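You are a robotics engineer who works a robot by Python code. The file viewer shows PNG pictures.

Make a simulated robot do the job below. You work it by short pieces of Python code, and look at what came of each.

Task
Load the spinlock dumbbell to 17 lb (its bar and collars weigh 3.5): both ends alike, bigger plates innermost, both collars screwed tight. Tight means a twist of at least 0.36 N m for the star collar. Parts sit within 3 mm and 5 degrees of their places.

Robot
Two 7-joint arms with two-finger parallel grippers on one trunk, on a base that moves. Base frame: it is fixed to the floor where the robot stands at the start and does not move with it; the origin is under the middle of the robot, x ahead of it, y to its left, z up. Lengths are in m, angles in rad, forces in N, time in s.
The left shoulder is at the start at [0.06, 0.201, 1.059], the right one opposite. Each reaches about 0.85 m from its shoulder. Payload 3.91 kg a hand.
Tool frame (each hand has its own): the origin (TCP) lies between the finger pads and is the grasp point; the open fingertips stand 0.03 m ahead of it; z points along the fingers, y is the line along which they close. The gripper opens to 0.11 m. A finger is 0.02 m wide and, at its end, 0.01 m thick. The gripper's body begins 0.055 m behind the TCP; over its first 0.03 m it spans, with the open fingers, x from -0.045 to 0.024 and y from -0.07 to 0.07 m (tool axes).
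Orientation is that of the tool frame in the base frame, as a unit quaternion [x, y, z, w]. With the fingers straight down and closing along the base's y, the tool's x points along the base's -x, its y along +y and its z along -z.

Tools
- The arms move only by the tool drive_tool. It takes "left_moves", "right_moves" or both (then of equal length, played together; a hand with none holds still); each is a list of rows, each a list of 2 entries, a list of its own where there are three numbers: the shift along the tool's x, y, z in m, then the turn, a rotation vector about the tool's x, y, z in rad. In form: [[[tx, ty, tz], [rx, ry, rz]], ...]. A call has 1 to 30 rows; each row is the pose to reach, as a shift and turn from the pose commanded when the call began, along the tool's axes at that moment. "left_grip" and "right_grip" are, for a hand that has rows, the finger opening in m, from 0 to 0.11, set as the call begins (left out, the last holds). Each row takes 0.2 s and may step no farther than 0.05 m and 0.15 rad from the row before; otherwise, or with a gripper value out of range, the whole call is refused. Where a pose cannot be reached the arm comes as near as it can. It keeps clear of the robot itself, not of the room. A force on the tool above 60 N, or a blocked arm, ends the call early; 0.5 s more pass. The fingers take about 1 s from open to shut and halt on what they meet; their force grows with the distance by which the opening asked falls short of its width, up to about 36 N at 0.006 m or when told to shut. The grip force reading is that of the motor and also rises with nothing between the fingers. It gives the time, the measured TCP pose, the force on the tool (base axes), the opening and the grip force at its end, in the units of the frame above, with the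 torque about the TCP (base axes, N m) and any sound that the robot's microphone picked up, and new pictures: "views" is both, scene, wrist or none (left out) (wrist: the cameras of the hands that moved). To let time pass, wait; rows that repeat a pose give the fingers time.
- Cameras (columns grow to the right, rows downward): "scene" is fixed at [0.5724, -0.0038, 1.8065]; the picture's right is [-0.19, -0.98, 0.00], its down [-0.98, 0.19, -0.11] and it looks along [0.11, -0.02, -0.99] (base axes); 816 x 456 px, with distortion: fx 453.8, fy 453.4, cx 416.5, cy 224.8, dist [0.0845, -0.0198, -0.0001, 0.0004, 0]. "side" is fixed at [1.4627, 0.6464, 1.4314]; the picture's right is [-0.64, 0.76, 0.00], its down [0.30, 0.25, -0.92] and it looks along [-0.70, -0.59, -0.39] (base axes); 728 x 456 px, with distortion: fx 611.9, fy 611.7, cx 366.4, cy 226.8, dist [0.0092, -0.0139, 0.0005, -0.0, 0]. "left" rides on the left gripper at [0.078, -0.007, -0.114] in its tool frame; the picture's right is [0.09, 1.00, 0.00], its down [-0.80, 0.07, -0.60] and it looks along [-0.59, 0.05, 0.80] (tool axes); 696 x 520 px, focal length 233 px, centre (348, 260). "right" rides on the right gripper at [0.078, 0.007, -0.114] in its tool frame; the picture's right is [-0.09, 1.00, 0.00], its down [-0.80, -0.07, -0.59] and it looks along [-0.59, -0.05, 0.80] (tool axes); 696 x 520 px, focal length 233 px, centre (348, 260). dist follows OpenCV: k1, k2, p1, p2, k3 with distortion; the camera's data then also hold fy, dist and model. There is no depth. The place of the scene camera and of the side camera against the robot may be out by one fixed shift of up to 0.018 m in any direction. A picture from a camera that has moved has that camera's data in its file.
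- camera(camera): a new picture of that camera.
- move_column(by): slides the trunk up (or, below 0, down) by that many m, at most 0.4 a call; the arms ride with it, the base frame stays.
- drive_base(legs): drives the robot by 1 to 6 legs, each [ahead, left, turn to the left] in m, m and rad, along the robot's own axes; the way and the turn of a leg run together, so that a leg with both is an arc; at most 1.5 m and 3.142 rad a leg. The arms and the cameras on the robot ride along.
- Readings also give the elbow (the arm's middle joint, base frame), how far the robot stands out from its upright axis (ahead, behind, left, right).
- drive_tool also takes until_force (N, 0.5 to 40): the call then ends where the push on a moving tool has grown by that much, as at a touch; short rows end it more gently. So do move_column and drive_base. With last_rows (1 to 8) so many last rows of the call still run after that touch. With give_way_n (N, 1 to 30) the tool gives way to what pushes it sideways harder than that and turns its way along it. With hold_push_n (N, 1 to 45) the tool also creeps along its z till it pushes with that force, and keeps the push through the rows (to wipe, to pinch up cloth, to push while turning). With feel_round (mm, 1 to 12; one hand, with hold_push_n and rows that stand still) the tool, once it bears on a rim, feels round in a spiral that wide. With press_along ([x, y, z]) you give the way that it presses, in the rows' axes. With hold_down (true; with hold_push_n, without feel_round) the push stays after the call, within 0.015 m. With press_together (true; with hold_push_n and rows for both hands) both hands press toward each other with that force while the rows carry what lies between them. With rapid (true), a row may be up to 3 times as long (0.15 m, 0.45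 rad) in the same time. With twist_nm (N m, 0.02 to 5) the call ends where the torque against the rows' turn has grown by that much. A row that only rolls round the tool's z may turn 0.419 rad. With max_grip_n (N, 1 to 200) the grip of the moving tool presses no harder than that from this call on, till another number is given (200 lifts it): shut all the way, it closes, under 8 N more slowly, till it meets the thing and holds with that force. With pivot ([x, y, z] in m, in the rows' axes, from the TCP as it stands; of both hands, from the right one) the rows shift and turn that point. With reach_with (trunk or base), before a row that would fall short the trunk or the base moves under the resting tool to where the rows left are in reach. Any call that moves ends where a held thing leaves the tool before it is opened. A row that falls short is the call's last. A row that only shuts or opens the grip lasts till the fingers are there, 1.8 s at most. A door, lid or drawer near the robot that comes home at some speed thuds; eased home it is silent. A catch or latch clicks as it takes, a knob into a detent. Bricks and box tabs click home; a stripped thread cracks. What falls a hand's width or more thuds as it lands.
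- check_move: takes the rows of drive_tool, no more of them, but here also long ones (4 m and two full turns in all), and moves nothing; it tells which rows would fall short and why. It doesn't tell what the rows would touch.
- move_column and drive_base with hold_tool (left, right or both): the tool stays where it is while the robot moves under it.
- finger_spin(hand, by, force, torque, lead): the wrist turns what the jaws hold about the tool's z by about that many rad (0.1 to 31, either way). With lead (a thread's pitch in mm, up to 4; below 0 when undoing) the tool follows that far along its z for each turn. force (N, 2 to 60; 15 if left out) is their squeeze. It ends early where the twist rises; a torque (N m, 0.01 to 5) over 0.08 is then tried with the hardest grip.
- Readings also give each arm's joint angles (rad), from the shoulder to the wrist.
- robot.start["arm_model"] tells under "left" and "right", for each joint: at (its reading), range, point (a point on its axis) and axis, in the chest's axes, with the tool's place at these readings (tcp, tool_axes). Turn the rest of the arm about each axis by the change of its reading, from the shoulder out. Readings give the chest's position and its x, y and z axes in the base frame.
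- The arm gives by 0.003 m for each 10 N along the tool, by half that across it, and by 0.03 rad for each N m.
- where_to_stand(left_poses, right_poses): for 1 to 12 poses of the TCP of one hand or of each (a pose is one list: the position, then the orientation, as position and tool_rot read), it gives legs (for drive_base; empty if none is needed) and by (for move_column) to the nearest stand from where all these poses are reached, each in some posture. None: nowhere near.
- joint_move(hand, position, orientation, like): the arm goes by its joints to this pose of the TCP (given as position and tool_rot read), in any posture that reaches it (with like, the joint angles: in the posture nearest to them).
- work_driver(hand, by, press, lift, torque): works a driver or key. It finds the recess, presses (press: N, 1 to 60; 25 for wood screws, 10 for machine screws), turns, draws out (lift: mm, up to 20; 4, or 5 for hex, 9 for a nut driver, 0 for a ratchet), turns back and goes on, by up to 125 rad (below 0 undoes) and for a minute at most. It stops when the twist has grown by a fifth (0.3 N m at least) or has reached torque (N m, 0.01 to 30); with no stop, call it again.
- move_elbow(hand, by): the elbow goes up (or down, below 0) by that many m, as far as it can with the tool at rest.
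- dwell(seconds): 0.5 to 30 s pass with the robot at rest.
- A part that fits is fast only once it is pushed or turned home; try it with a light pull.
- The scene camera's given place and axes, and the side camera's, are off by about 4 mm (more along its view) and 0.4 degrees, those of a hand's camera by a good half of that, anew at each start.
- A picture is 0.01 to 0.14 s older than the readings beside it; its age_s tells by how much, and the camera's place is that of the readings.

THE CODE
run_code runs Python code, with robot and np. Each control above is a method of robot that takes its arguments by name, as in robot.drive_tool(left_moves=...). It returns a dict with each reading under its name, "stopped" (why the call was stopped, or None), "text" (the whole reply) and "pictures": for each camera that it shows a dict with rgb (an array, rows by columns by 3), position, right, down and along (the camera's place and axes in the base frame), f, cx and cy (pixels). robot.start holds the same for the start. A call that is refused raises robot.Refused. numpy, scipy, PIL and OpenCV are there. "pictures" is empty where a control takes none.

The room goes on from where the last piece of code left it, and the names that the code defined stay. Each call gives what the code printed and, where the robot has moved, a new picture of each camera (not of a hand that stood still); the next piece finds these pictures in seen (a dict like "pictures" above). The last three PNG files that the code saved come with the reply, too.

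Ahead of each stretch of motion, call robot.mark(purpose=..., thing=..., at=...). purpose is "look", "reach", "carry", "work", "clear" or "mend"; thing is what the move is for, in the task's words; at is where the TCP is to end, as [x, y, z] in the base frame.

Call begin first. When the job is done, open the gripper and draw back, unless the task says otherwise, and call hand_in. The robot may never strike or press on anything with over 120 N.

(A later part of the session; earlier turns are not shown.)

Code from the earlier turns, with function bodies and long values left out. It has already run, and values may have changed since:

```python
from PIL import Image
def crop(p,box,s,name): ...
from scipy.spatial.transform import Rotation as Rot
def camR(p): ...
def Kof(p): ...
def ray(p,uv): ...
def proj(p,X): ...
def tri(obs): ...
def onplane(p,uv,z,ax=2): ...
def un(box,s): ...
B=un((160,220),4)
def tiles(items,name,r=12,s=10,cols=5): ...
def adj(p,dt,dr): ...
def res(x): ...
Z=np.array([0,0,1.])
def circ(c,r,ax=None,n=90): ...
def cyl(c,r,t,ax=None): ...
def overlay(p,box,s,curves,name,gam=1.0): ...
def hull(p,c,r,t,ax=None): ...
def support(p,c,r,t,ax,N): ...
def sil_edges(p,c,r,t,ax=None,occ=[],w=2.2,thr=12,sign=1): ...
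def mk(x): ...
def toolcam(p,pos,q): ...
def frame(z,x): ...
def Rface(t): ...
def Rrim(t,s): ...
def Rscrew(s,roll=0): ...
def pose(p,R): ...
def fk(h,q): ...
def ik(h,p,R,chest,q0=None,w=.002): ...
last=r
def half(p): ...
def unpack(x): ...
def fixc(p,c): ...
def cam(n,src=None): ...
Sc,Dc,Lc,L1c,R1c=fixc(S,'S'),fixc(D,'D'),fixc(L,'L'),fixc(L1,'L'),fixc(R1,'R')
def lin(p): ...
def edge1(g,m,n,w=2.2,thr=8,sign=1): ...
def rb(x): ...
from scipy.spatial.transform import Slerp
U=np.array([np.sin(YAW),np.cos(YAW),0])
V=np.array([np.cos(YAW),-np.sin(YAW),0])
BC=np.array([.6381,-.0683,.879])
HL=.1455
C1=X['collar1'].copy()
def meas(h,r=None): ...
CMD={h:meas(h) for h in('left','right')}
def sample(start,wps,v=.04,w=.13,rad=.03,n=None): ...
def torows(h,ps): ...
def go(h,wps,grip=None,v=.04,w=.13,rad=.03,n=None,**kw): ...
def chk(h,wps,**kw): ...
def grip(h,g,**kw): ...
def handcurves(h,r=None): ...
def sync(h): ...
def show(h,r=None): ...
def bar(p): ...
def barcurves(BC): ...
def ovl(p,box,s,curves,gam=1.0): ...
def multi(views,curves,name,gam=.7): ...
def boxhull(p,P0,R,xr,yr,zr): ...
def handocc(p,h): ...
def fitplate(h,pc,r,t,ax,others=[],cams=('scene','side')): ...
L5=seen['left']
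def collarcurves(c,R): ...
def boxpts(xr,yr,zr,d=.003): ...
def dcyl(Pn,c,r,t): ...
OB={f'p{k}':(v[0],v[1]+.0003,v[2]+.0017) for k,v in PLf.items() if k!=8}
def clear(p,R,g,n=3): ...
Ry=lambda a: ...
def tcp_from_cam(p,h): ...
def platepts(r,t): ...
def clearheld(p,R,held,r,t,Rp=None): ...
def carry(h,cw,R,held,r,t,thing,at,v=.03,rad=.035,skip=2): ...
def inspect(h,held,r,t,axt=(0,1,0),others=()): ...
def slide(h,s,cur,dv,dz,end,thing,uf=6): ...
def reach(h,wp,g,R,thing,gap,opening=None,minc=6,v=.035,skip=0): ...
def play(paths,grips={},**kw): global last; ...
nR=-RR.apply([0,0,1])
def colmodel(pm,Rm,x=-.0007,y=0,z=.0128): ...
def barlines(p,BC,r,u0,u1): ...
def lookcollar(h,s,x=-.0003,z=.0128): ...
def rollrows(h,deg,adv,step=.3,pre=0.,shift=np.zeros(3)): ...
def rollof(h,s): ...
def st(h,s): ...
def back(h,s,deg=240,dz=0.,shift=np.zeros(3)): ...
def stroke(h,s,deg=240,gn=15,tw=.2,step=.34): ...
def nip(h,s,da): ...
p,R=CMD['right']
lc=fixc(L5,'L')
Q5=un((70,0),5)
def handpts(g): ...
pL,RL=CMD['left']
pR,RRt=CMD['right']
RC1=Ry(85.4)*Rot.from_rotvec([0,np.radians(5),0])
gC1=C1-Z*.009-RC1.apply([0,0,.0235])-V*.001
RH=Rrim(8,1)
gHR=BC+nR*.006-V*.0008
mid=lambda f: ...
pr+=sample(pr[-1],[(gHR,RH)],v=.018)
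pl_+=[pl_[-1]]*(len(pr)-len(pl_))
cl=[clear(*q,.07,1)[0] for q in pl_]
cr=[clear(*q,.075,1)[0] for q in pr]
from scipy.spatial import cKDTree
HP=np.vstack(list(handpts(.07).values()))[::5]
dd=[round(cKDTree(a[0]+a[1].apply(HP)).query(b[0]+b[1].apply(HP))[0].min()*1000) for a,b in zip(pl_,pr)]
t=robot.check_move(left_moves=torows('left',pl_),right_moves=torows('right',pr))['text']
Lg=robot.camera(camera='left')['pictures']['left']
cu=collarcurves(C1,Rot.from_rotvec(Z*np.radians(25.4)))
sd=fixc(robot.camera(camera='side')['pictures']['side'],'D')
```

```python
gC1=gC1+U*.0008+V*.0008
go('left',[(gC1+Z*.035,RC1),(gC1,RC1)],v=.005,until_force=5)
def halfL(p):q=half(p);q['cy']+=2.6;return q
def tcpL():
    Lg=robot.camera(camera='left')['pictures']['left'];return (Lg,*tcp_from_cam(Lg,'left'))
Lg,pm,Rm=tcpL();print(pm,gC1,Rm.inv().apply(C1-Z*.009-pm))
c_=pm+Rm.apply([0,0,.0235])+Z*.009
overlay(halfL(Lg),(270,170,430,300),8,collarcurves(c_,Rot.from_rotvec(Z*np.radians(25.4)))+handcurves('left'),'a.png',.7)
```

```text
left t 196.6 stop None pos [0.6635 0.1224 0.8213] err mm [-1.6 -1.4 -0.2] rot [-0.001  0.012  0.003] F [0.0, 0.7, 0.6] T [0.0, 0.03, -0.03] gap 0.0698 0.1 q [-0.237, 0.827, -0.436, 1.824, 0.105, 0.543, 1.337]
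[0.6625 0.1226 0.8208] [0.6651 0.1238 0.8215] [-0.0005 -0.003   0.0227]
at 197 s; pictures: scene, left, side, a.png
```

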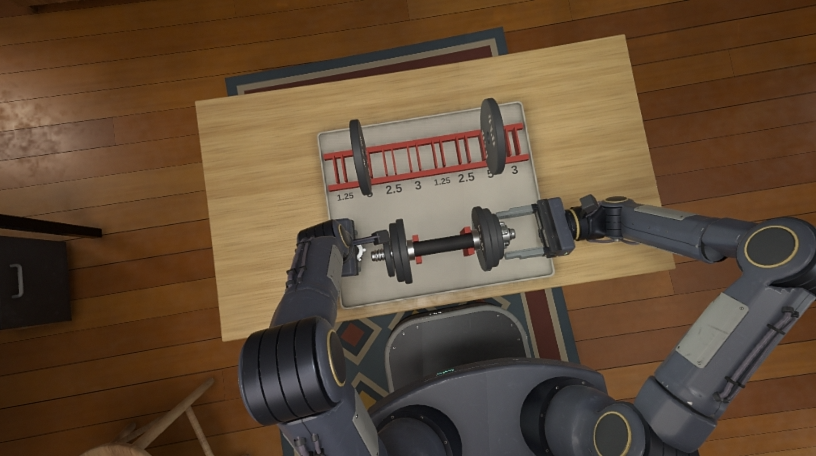

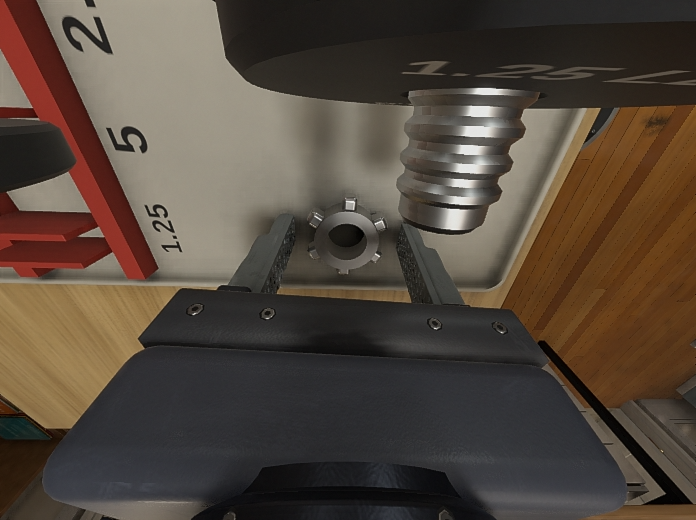

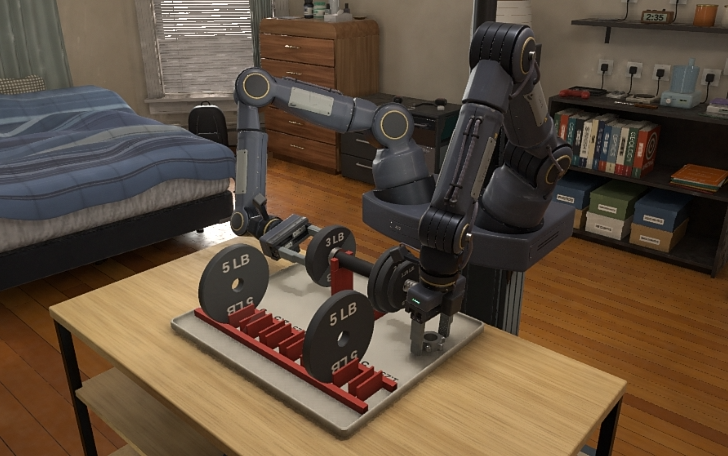

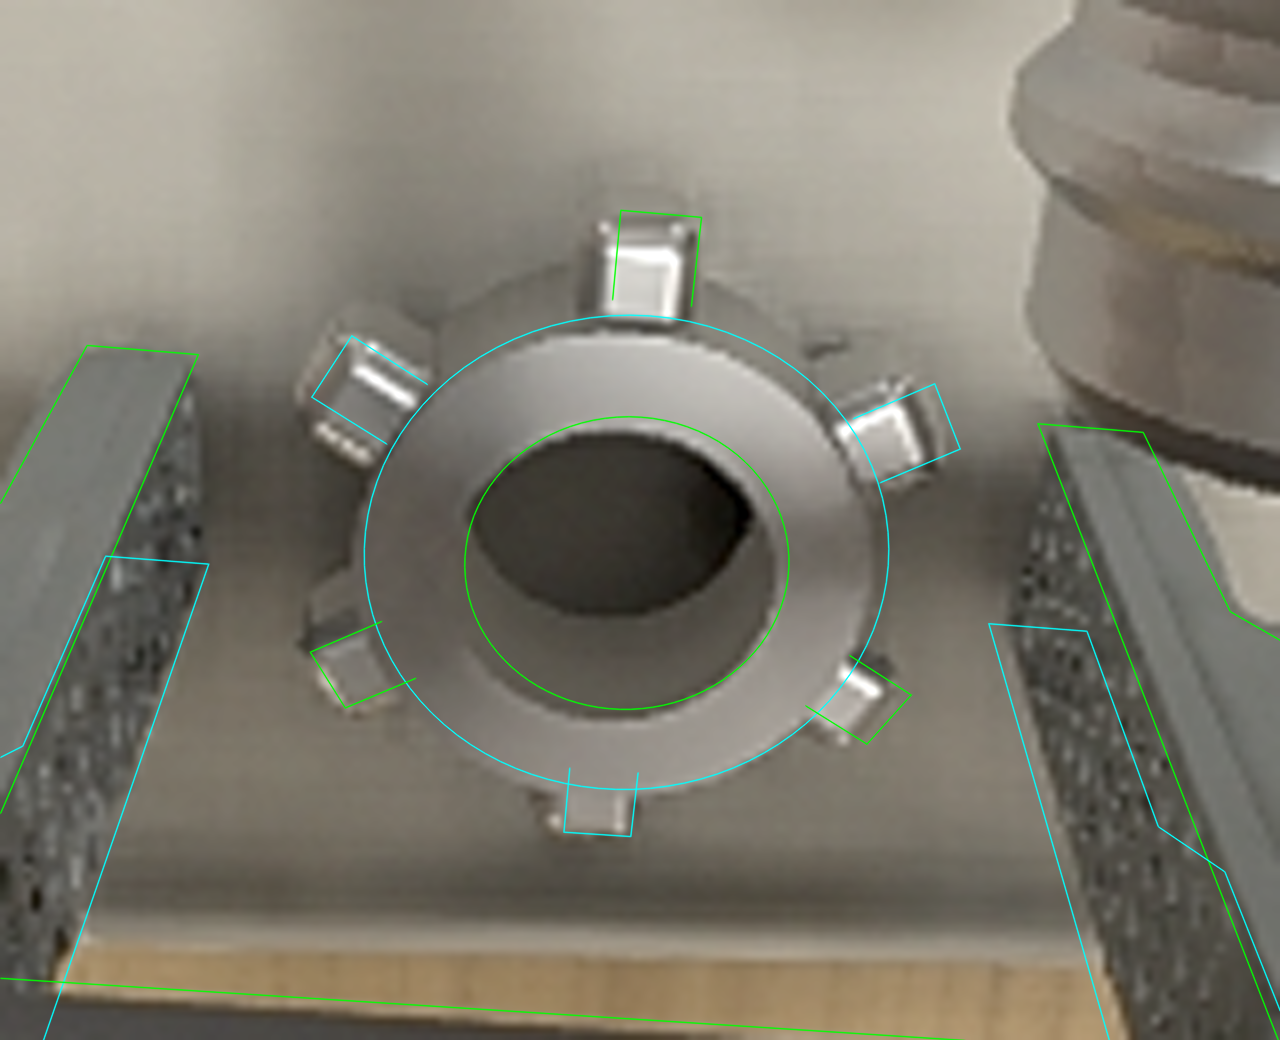

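```python
grip('left',0.0,max_grip_n=7)
if .048<last['left_finger_gap']<.058:play({'left':[CMD['left']]*2},{'left':0.0},max_grip_n=14)
Lg,pm,Rm=tcpL();Lgrip=Lg;print(pm)
c_=pm+Rm.apply([0,0,.0235])+Z*.009
overlay(halfL(Lg),(270,170,430,300),8,collarcurves(c_,Rot.from_rotvec(Z*np.radians(25.4)))+[circ(c_-Z*.018,.013,Z)],'a.png',.7)
```

```text
left t 198.4 stop None pos [0.664  0.1244 0.8224] err mm [-1.1  0.6  0.9] rot [-0.     0.011  0.003] F [0.5, 2.1, 3.3] T [-0.03, -0.04, 0.03] gap 0.0533 6.0 q [-0.239, 0.826, -0.438, 1.824, 0.103, 0.541, 1.337]
    {'left_mean force': [-0.01, 0.14, 0.31], 'right_mean force': [-0.18, -0.1, 0.08]}
left t 199.4 stop None pos [0.6639 0.1243 0.8224] err mm [-1.2  0.5  0.9] rot [-0.     0.011  0.003] F [-0.2, 2.7, 4.3] T [0.03, -0.08, 0.04] gap 0.0532 13.6 q [-0.241, 0.826, -0.438, 1.826, 0.103, 0.539, 1.339]
    {'left_mean force': [0.01, 1.15, 1.85], 'right_mean force': [0.01, -0.19, 0.04]}
[0.6644 0.1235 0.8219]
at 199 s; pictures: scene, left, side, a.png
```

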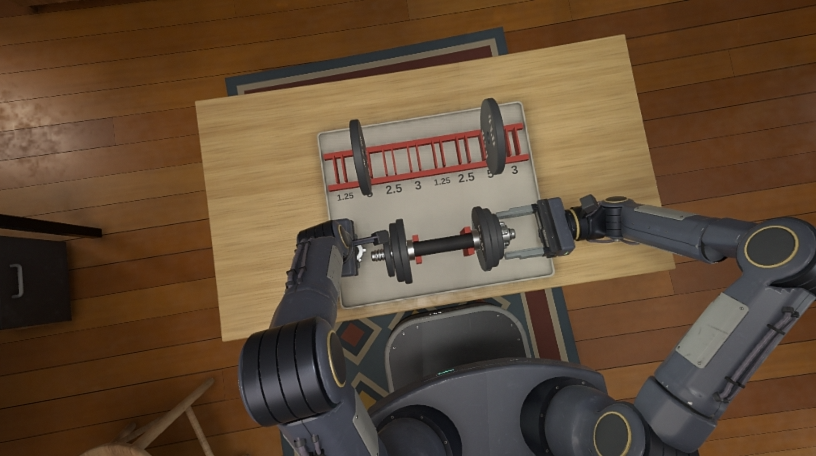

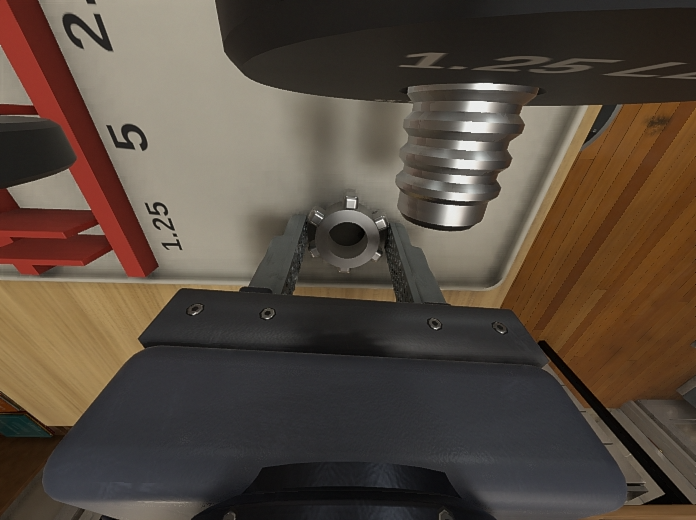

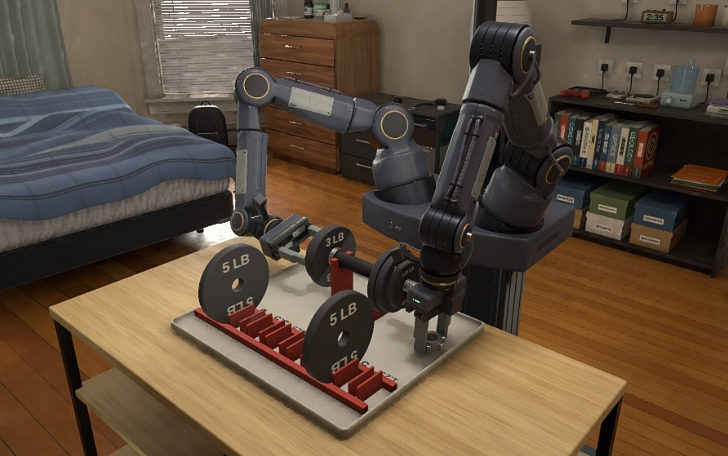

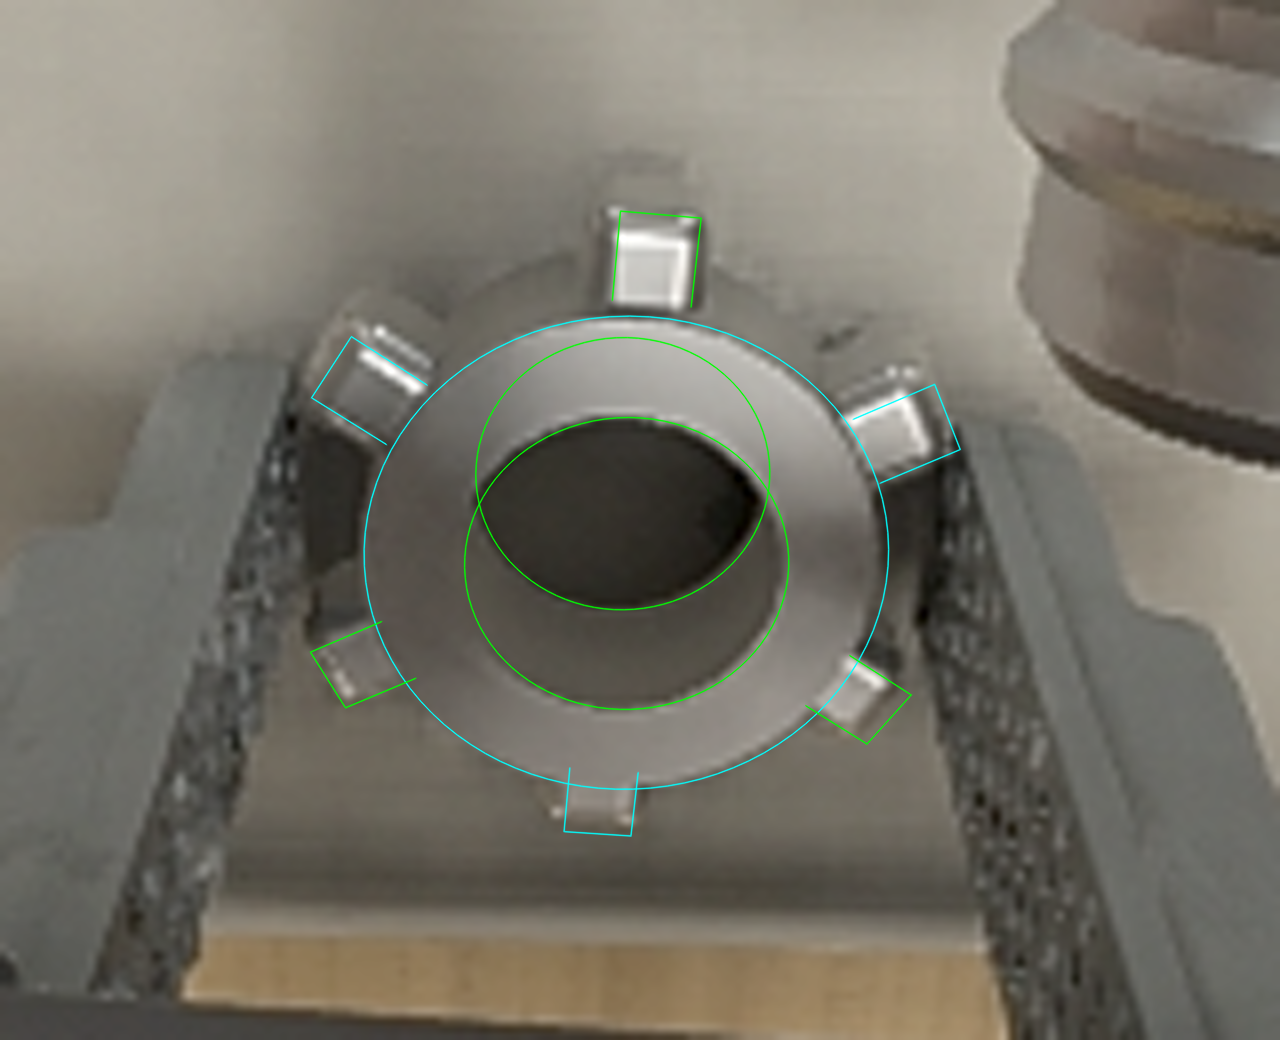

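```python
CMD['left']=(CMD['left'][0],Rot.from_rotvec([0,.011,.002])*CMD['left'][1])
TC=Rot.from_rotvec([0,np.radians(5),0]);hc=np.array([0,0,.0235])
def colpose(c,roll):R=Rscrew(1,roll)*TC;return (c-R.apply(hc),R)
p,R=CMD['left'];cS=BC+U*(HL+.008+.0095)-V*.0005-Z*.0003
pE,RE=colpose(cS,-120);mid=lambda f:Slerp([0,1],Rot.concatenate([R,RE]))(f)
pl_=sample(CMD['left'],[(p+Z*.03+U*.004,R),(p+Z*.085+U*.035,mid(.3)),(pE+U*.025+Z*.003,RE),(pE,RE)],v=.02,w=.135,rad=.02)
n=max(len(pl_),len(pr));pl_+=[pl_[-1]]*(n-len(pl_));pr2=[CMD['right']]*(n-len(pr))+pr
cl=[clear(*q,.053,1)[0] for q in pl_];print(n,cl);zm=[round((a[0]+a[1].apply(HP))[:,2].min(),3) for a in pl_];print(zm)
dd=[round(cKDTree(a[0]+a[1].apply(HP)).query(b[0]+b[1].apply(HP))[0].min()*1000) for a,b in zip(pl_,pr2)];print(dd)
t=robot.check_move(left_moves=torows('left',pl_),right_moves=torows('right',pr2))['text'];print(t)
if 'every row' in t and min(dd)>40 and min(c[0] for c in cl)>8 and min(zm[2:])>.805:
    robot.mark(purpose='carry',thing='star collar',at=list(pE-U*.008));play({'left':pl_,'right':pr2})
```

```text
24 [(14.2, 'cam', 'L25'), (23.4, 'cam', 'L25'), (40.6, 'cam', 'L25'), (46.1, 'fing', 'bar'), (45.4, 'fing', 'bar'), (45.2, 'fing', 'bar'), (44.0, 'fing', 'bar'), (42.5, 'fing', 'bar'), (41.4, 'fing', 'bar'), (40.8, 'fing', 'bar'), (40.6, 'fing', 'bar'), (40.3, 'fing', 'bar'), (39.6, 'fing', 'bar'), (38.3, 'fing', 'bar'), (36.3, 'fing', 'bar'), (34.3, 'fing', 'bar'), (32.8, 'fing', 'bar'), (31.8, 'fing', 'bar'), (30.9, 'fing', 'bar'), (30.1, 'fing', 'bar'), (28.1, 'fing', 'bar'), (22.3, 'fing', 'bar'), (17.2, 'fing', 'bar'), (17.2, 'fing', 'bar')]
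[np.float64(0.798), np.float64(0.811), np.float64(0.821), np.float64(0.83), np.float64(0.837), np.float64(0.844), np.float64(0.845), np.float64(0.846), np.float64(0.846), np.float64(0.846), np.float64(0.845), np.float64(0.845), np.float64(0.843), np.float64(0.842), np.float64(0.84), np.float64(0.839), np.float64(0.837), np.float64(0.836), np.float64(0.833), np.float64(0.828), np.float64(0.818), np.float64(0.817), np.float64(0.816), np.float64(0.816)]
[242, 268, 294, 317, 329, 341, 349, 347, 332, 312, 287, 262, 239, 218, 197, 179, 167, 154, 145, 141, 132, 116, 104, 100]
every row is in reach
left t 205.3 stop None pos [0.6388 0.1173 0.8781] err mm [-2.2 -0.8 -1.6] rot [ 0.001 -0.002 -0.002] F [-0.6, 0.5, -1.4] T [0.03, -0.01, 0.02] gap 0.0532 13.5 q [0.332, 1.058, -0.396, 1.623, 1.133, 1.7, 2.361]
right t 205.3 stop None pos [ 0.6377 -0.07    0.8835] err mm [ 1.2 -1.7 -1.4] rot [-0.005  0.002 -0.003] F [-0.2, -0.7, 0.2] T [0.03, -0.02, 0.0] gap 0.0747 0.0 q [-0.771, 0.867, -0.281, 1.813, -0.304, 0.581, 2.423]
at 205 s; pictures: scene, right, left, side
```

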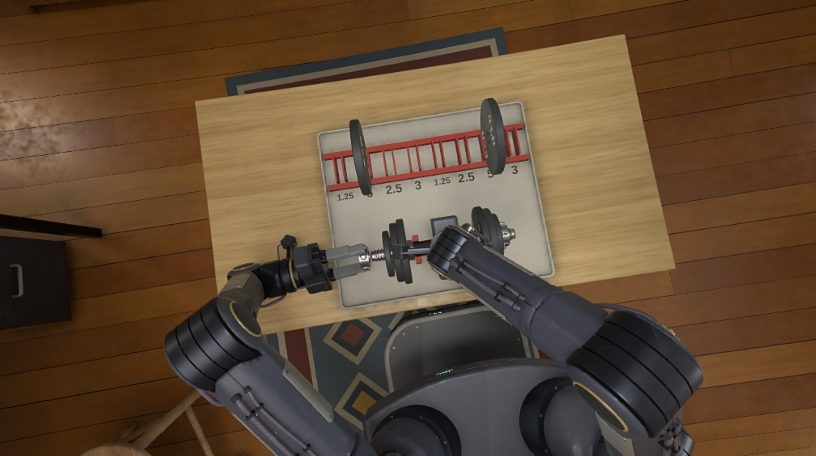

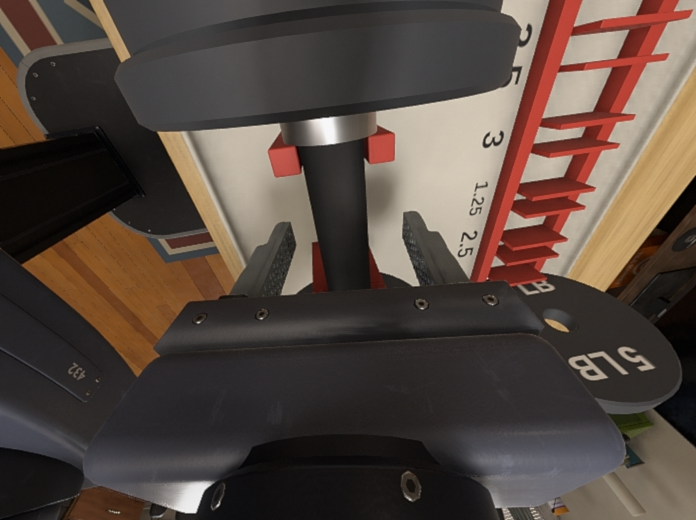

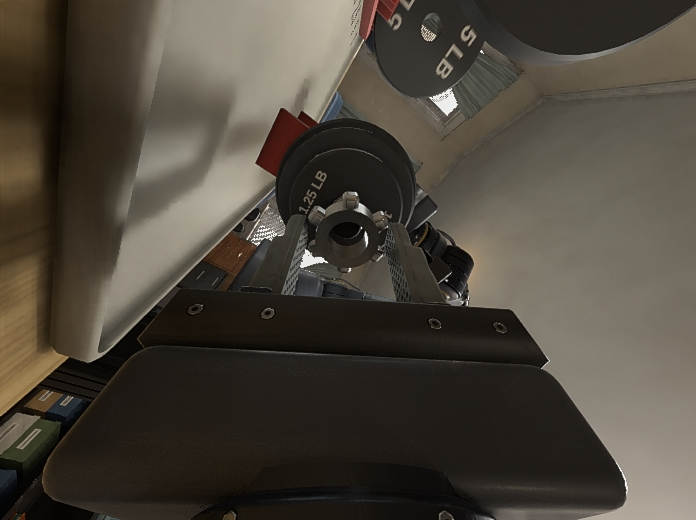

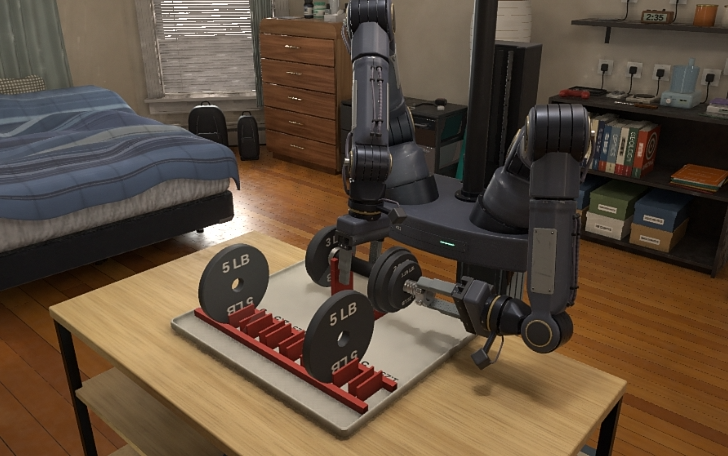

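```python
p,R=CMD['right']
robot.mark(purpose='reach',thing='bar',at=list(p-V*.0025))
play({'right':[(p-V*.0025,R)]*5},{'right':0.0},max_grip_n=200)
def lookL(tilt=True):
    Lg,pm,Rm=tcpL();Rc_=Rm*TC.inv() if tilt else Rm;c=pm+Rm.apply(hc);a=Rc_.apply([0,0,1]);print('collar',bar(c)*1000,'axis',a@V,a[2])
    cm=colmodel(c,Rc_,x=0,z=-.009);cu=cm[-2:]+cm[:2]+barcurves(BC)[-2:]
    Image.fromarray(np.hstack([ovl(halfL(Lg),(295,170,405,285),6,c_,.6) for c_ in(cu,[])])).save('a.png')
    sc=fixc(robot.camera(camera='scene')['pictures']['scene'],'S');sd=fixc(robot.camera(camera='side')['pictures']['side'],'D')
    multi([(sc,c,22,14),(sd,c,22,14)],cu,'b.png');multi([(sc,c,22,14),(sd,c,22,14)],[],'c.png')
lookL()
```

```text
right t 206.4 stop None pos [ 0.635  -0.0686  0.8838] err mm [ 1.  -0.4 -1.1] rot [-0.008  0.005 -0.006] F [0.6, -0.2, 2.0] T [0.0, -0.02, 0.04] gap 0.0298 35.9 q [-0.778, 0.866, -0.281, 1.815, -0.302, 0.583, 2.424]
    {'left_mean force': [-0.04, -0.03, -1.13], 'right_mean force': [0.24, -0.22, 0.14]}
collar [ -2.7916 160.5633  -1.7881] axis -0.003254756687279648 0.0036277725092192514
b.png origin 342 236 scale 14
b.png origin 404 271 scale 14
c.png origin 342 236 scale 14
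c.png origin 404 271 scale 14
at 206 s; pictures: scene, right, side, a.png, b.png, c.png
```

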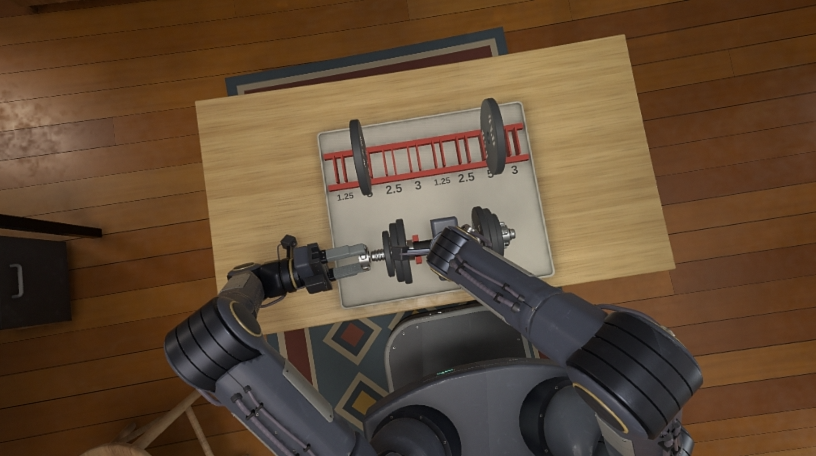

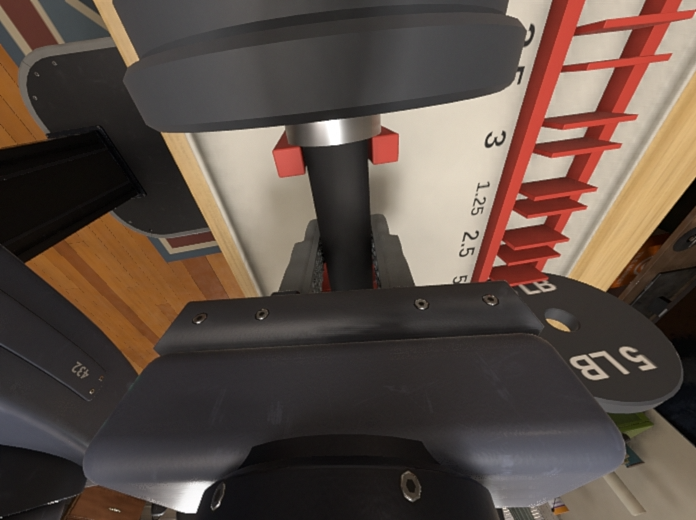

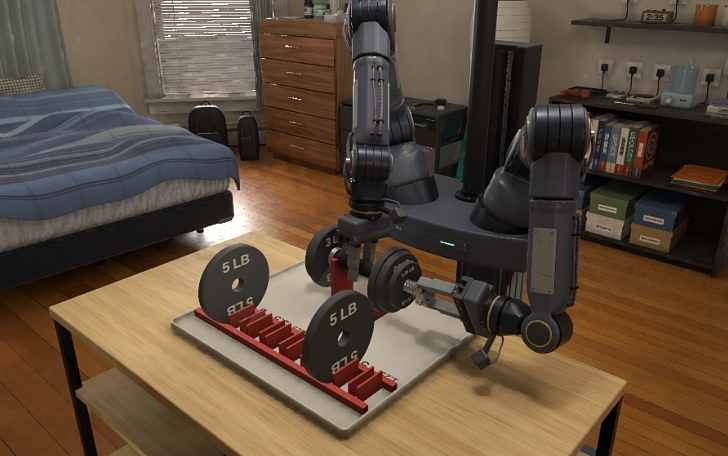

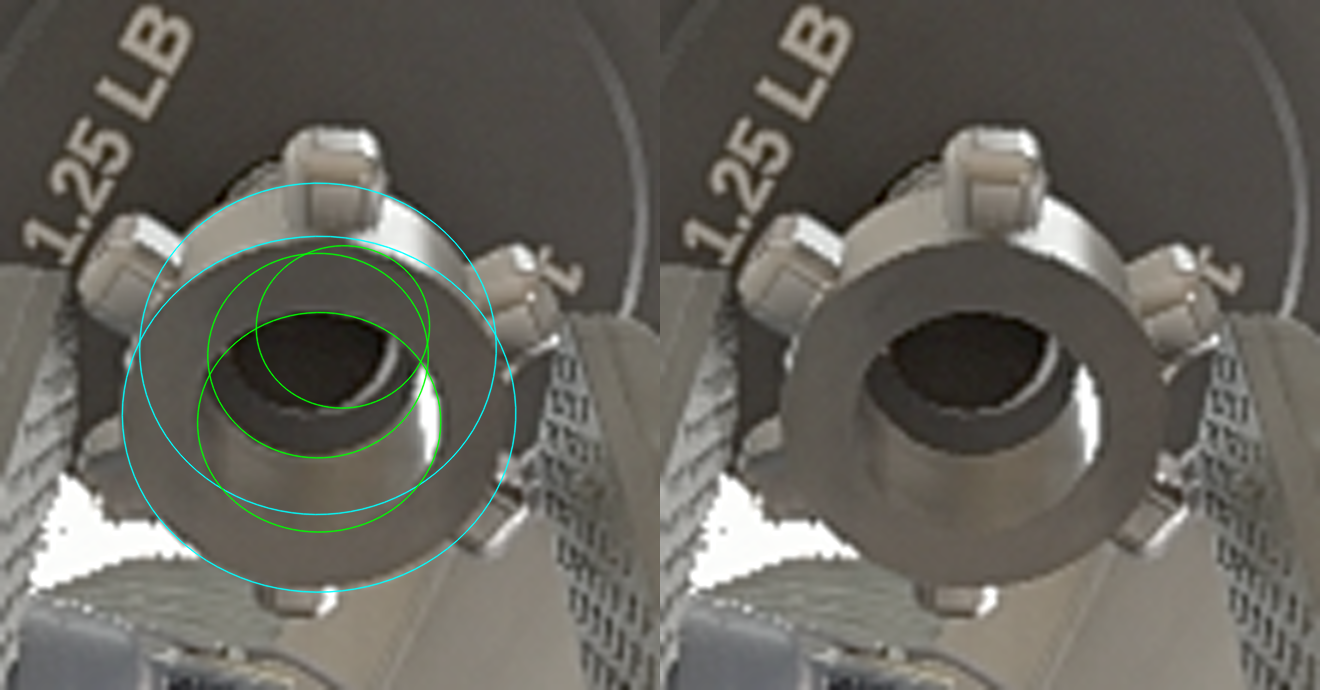

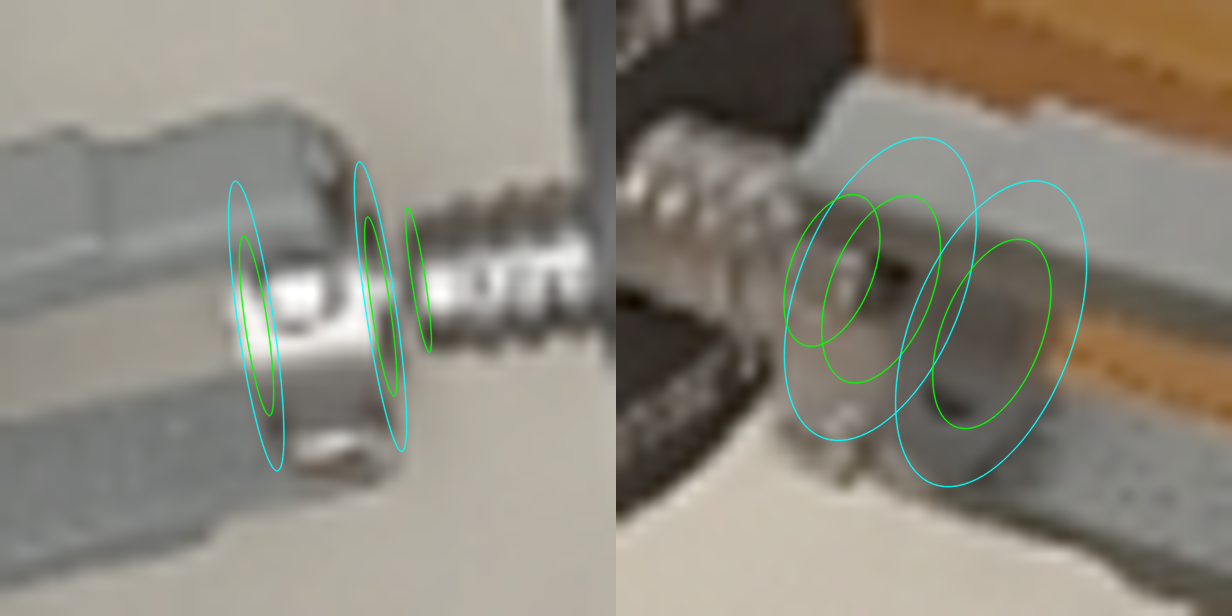

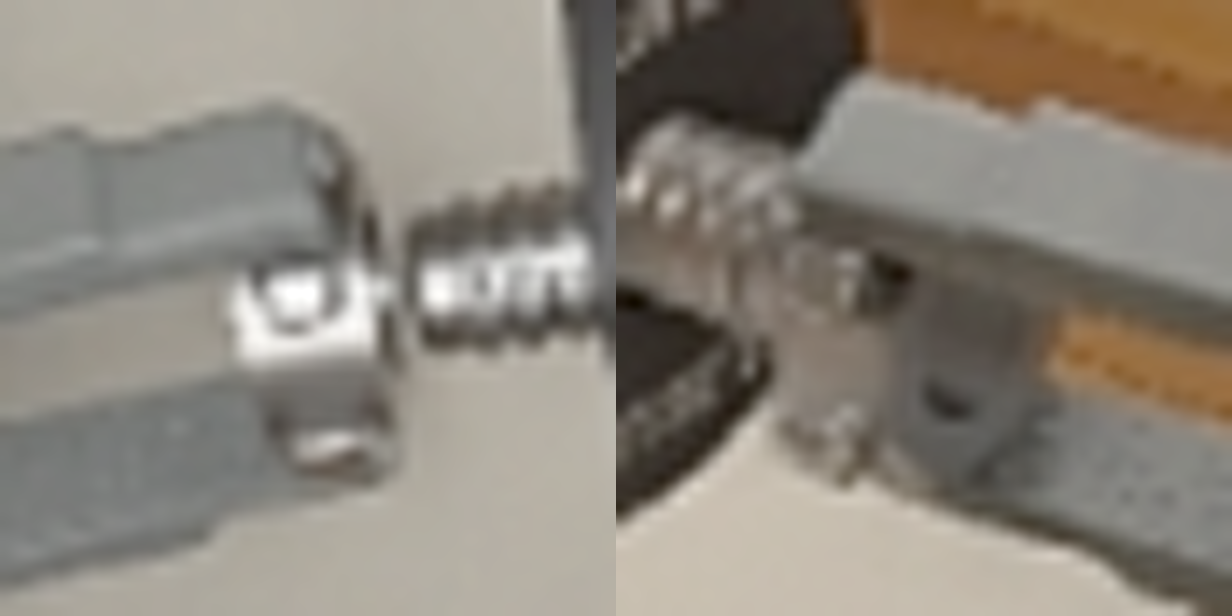

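```python
Lg,pm,Rm=tcpL();print(pm,meas('left')[0])
sc=fixc(robot.camera(camera='scene')['pictures']['scene'],'S');sd=fixc(robot.camera(camera='side')['pictures']['side'],'D')
overlay(sd,(385,255,485,335),12,handcurves('left')+barlines(sd,BC,.0127,.115,.1455),'a.png',.6)
overlay(sc,(300,230,400,290),12,handcurves('left')+barlines(sc,BC,.0127,.115,.1455),'b.png',.8)
overlay(halfL(Lg),(240,95,450,300),5,cyl(*OB['L3'])+cyl(*OB['L1'])+[circ(BC+U*HL,.0105),circ(BC+U*.117,.0127)],'c.png',.5)
```

```text
[0.6387 0.1157 0.8782] [0.6389 0.1173 0.8779]
at 206 s; pictures: a.png, b.png, c.png
```

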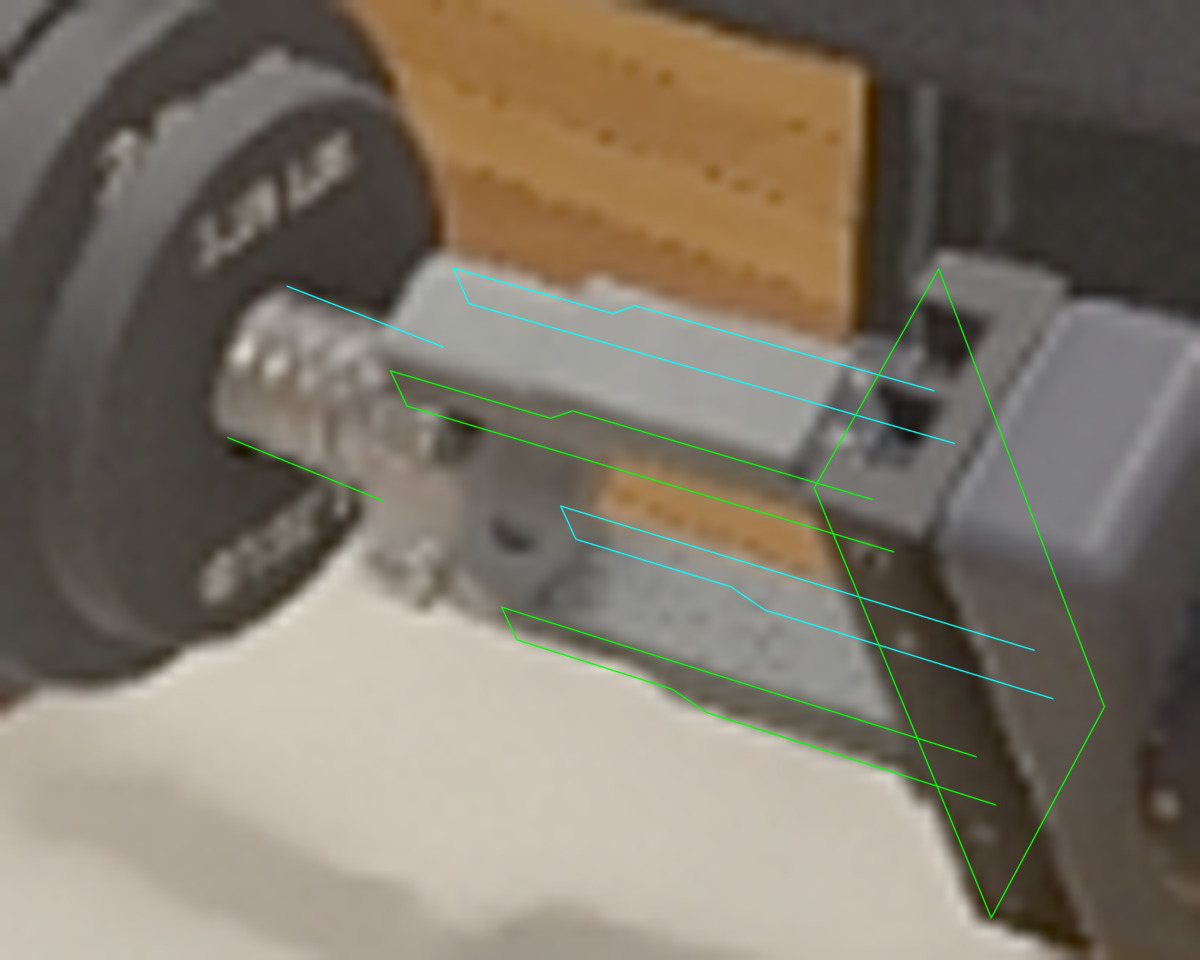

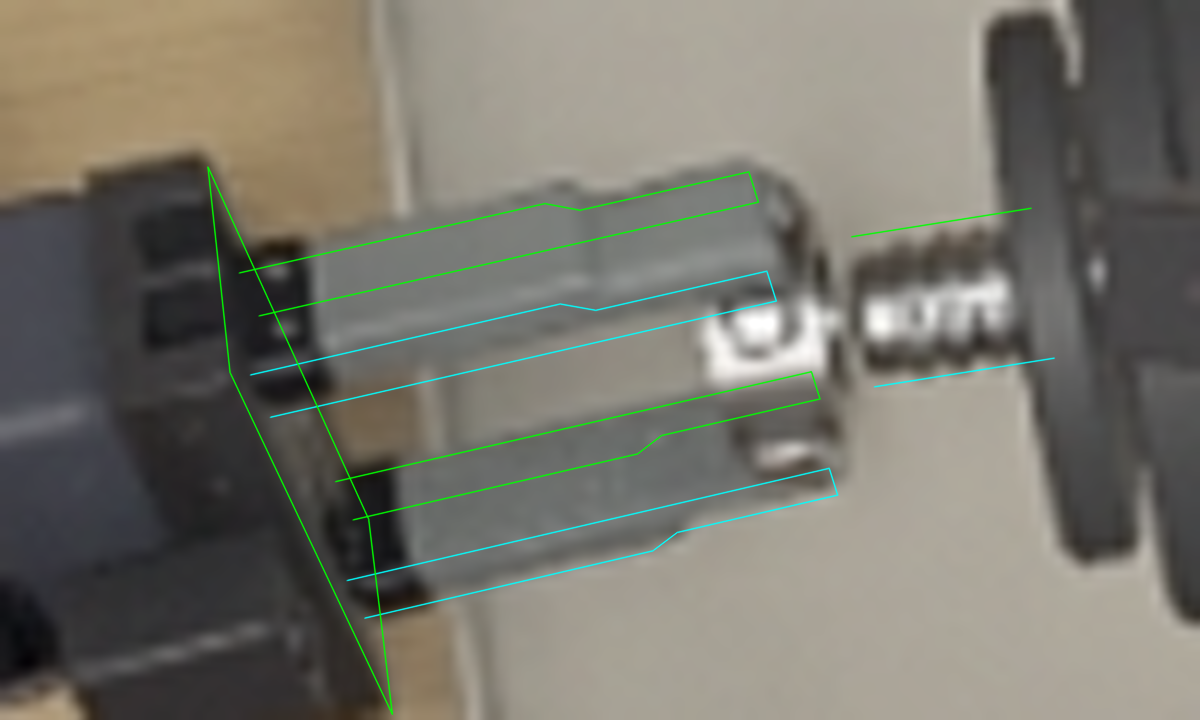

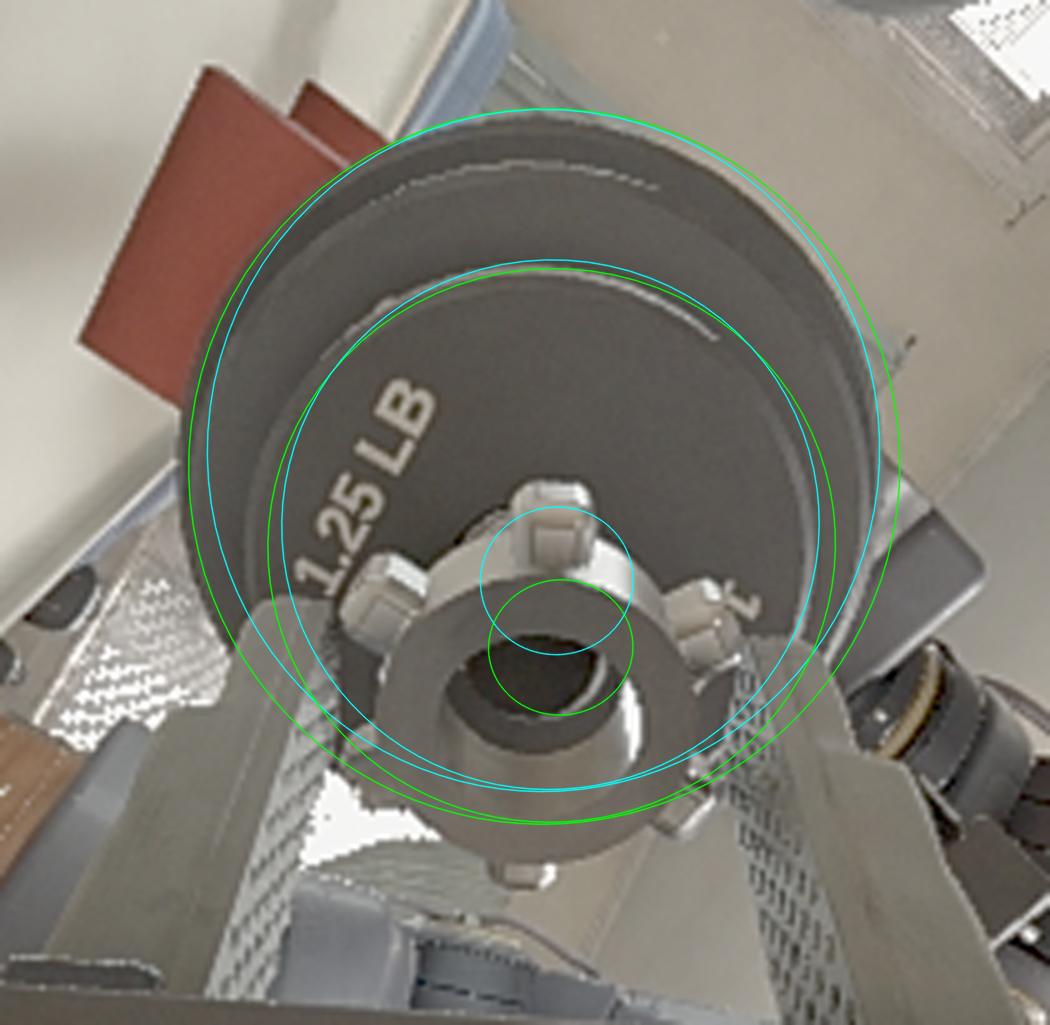

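```python
p,R=CMD['left'];p1=p+V*.0008-Z*.002-U*.0035
robot.mark(purpose='carry',thing='star collar',at=list(p1-U*.004))
go('left',[(p1,R)],n=3,until_force=4)
lookL()
```

```text
left t 207.4 stop None pos [0.6397 0.1136 0.8772] err mm [-2.  -1.  -0.5] rot [ 0.    -0.002 -0.004] F [0.1, -0.3, -1.8] T [0.04, 0.01, 0.0] gap 0.0532 13.3 q [0.328, 1.065, -0.391, 1.623, 1.138, 1.693, 2.36]
collar [ -2.1955 158.0173  -2.5579] axis -0.003405240791985167 0.004354791253820323
b.png origin 344 236 scale 14
b.png origin 403 271 scale 14
c.png origin 344 236 scale 14
c.png origin 403 271 scale 14
at 207 s; pictures: scene, left, side, a.png, b.png, c.png
```

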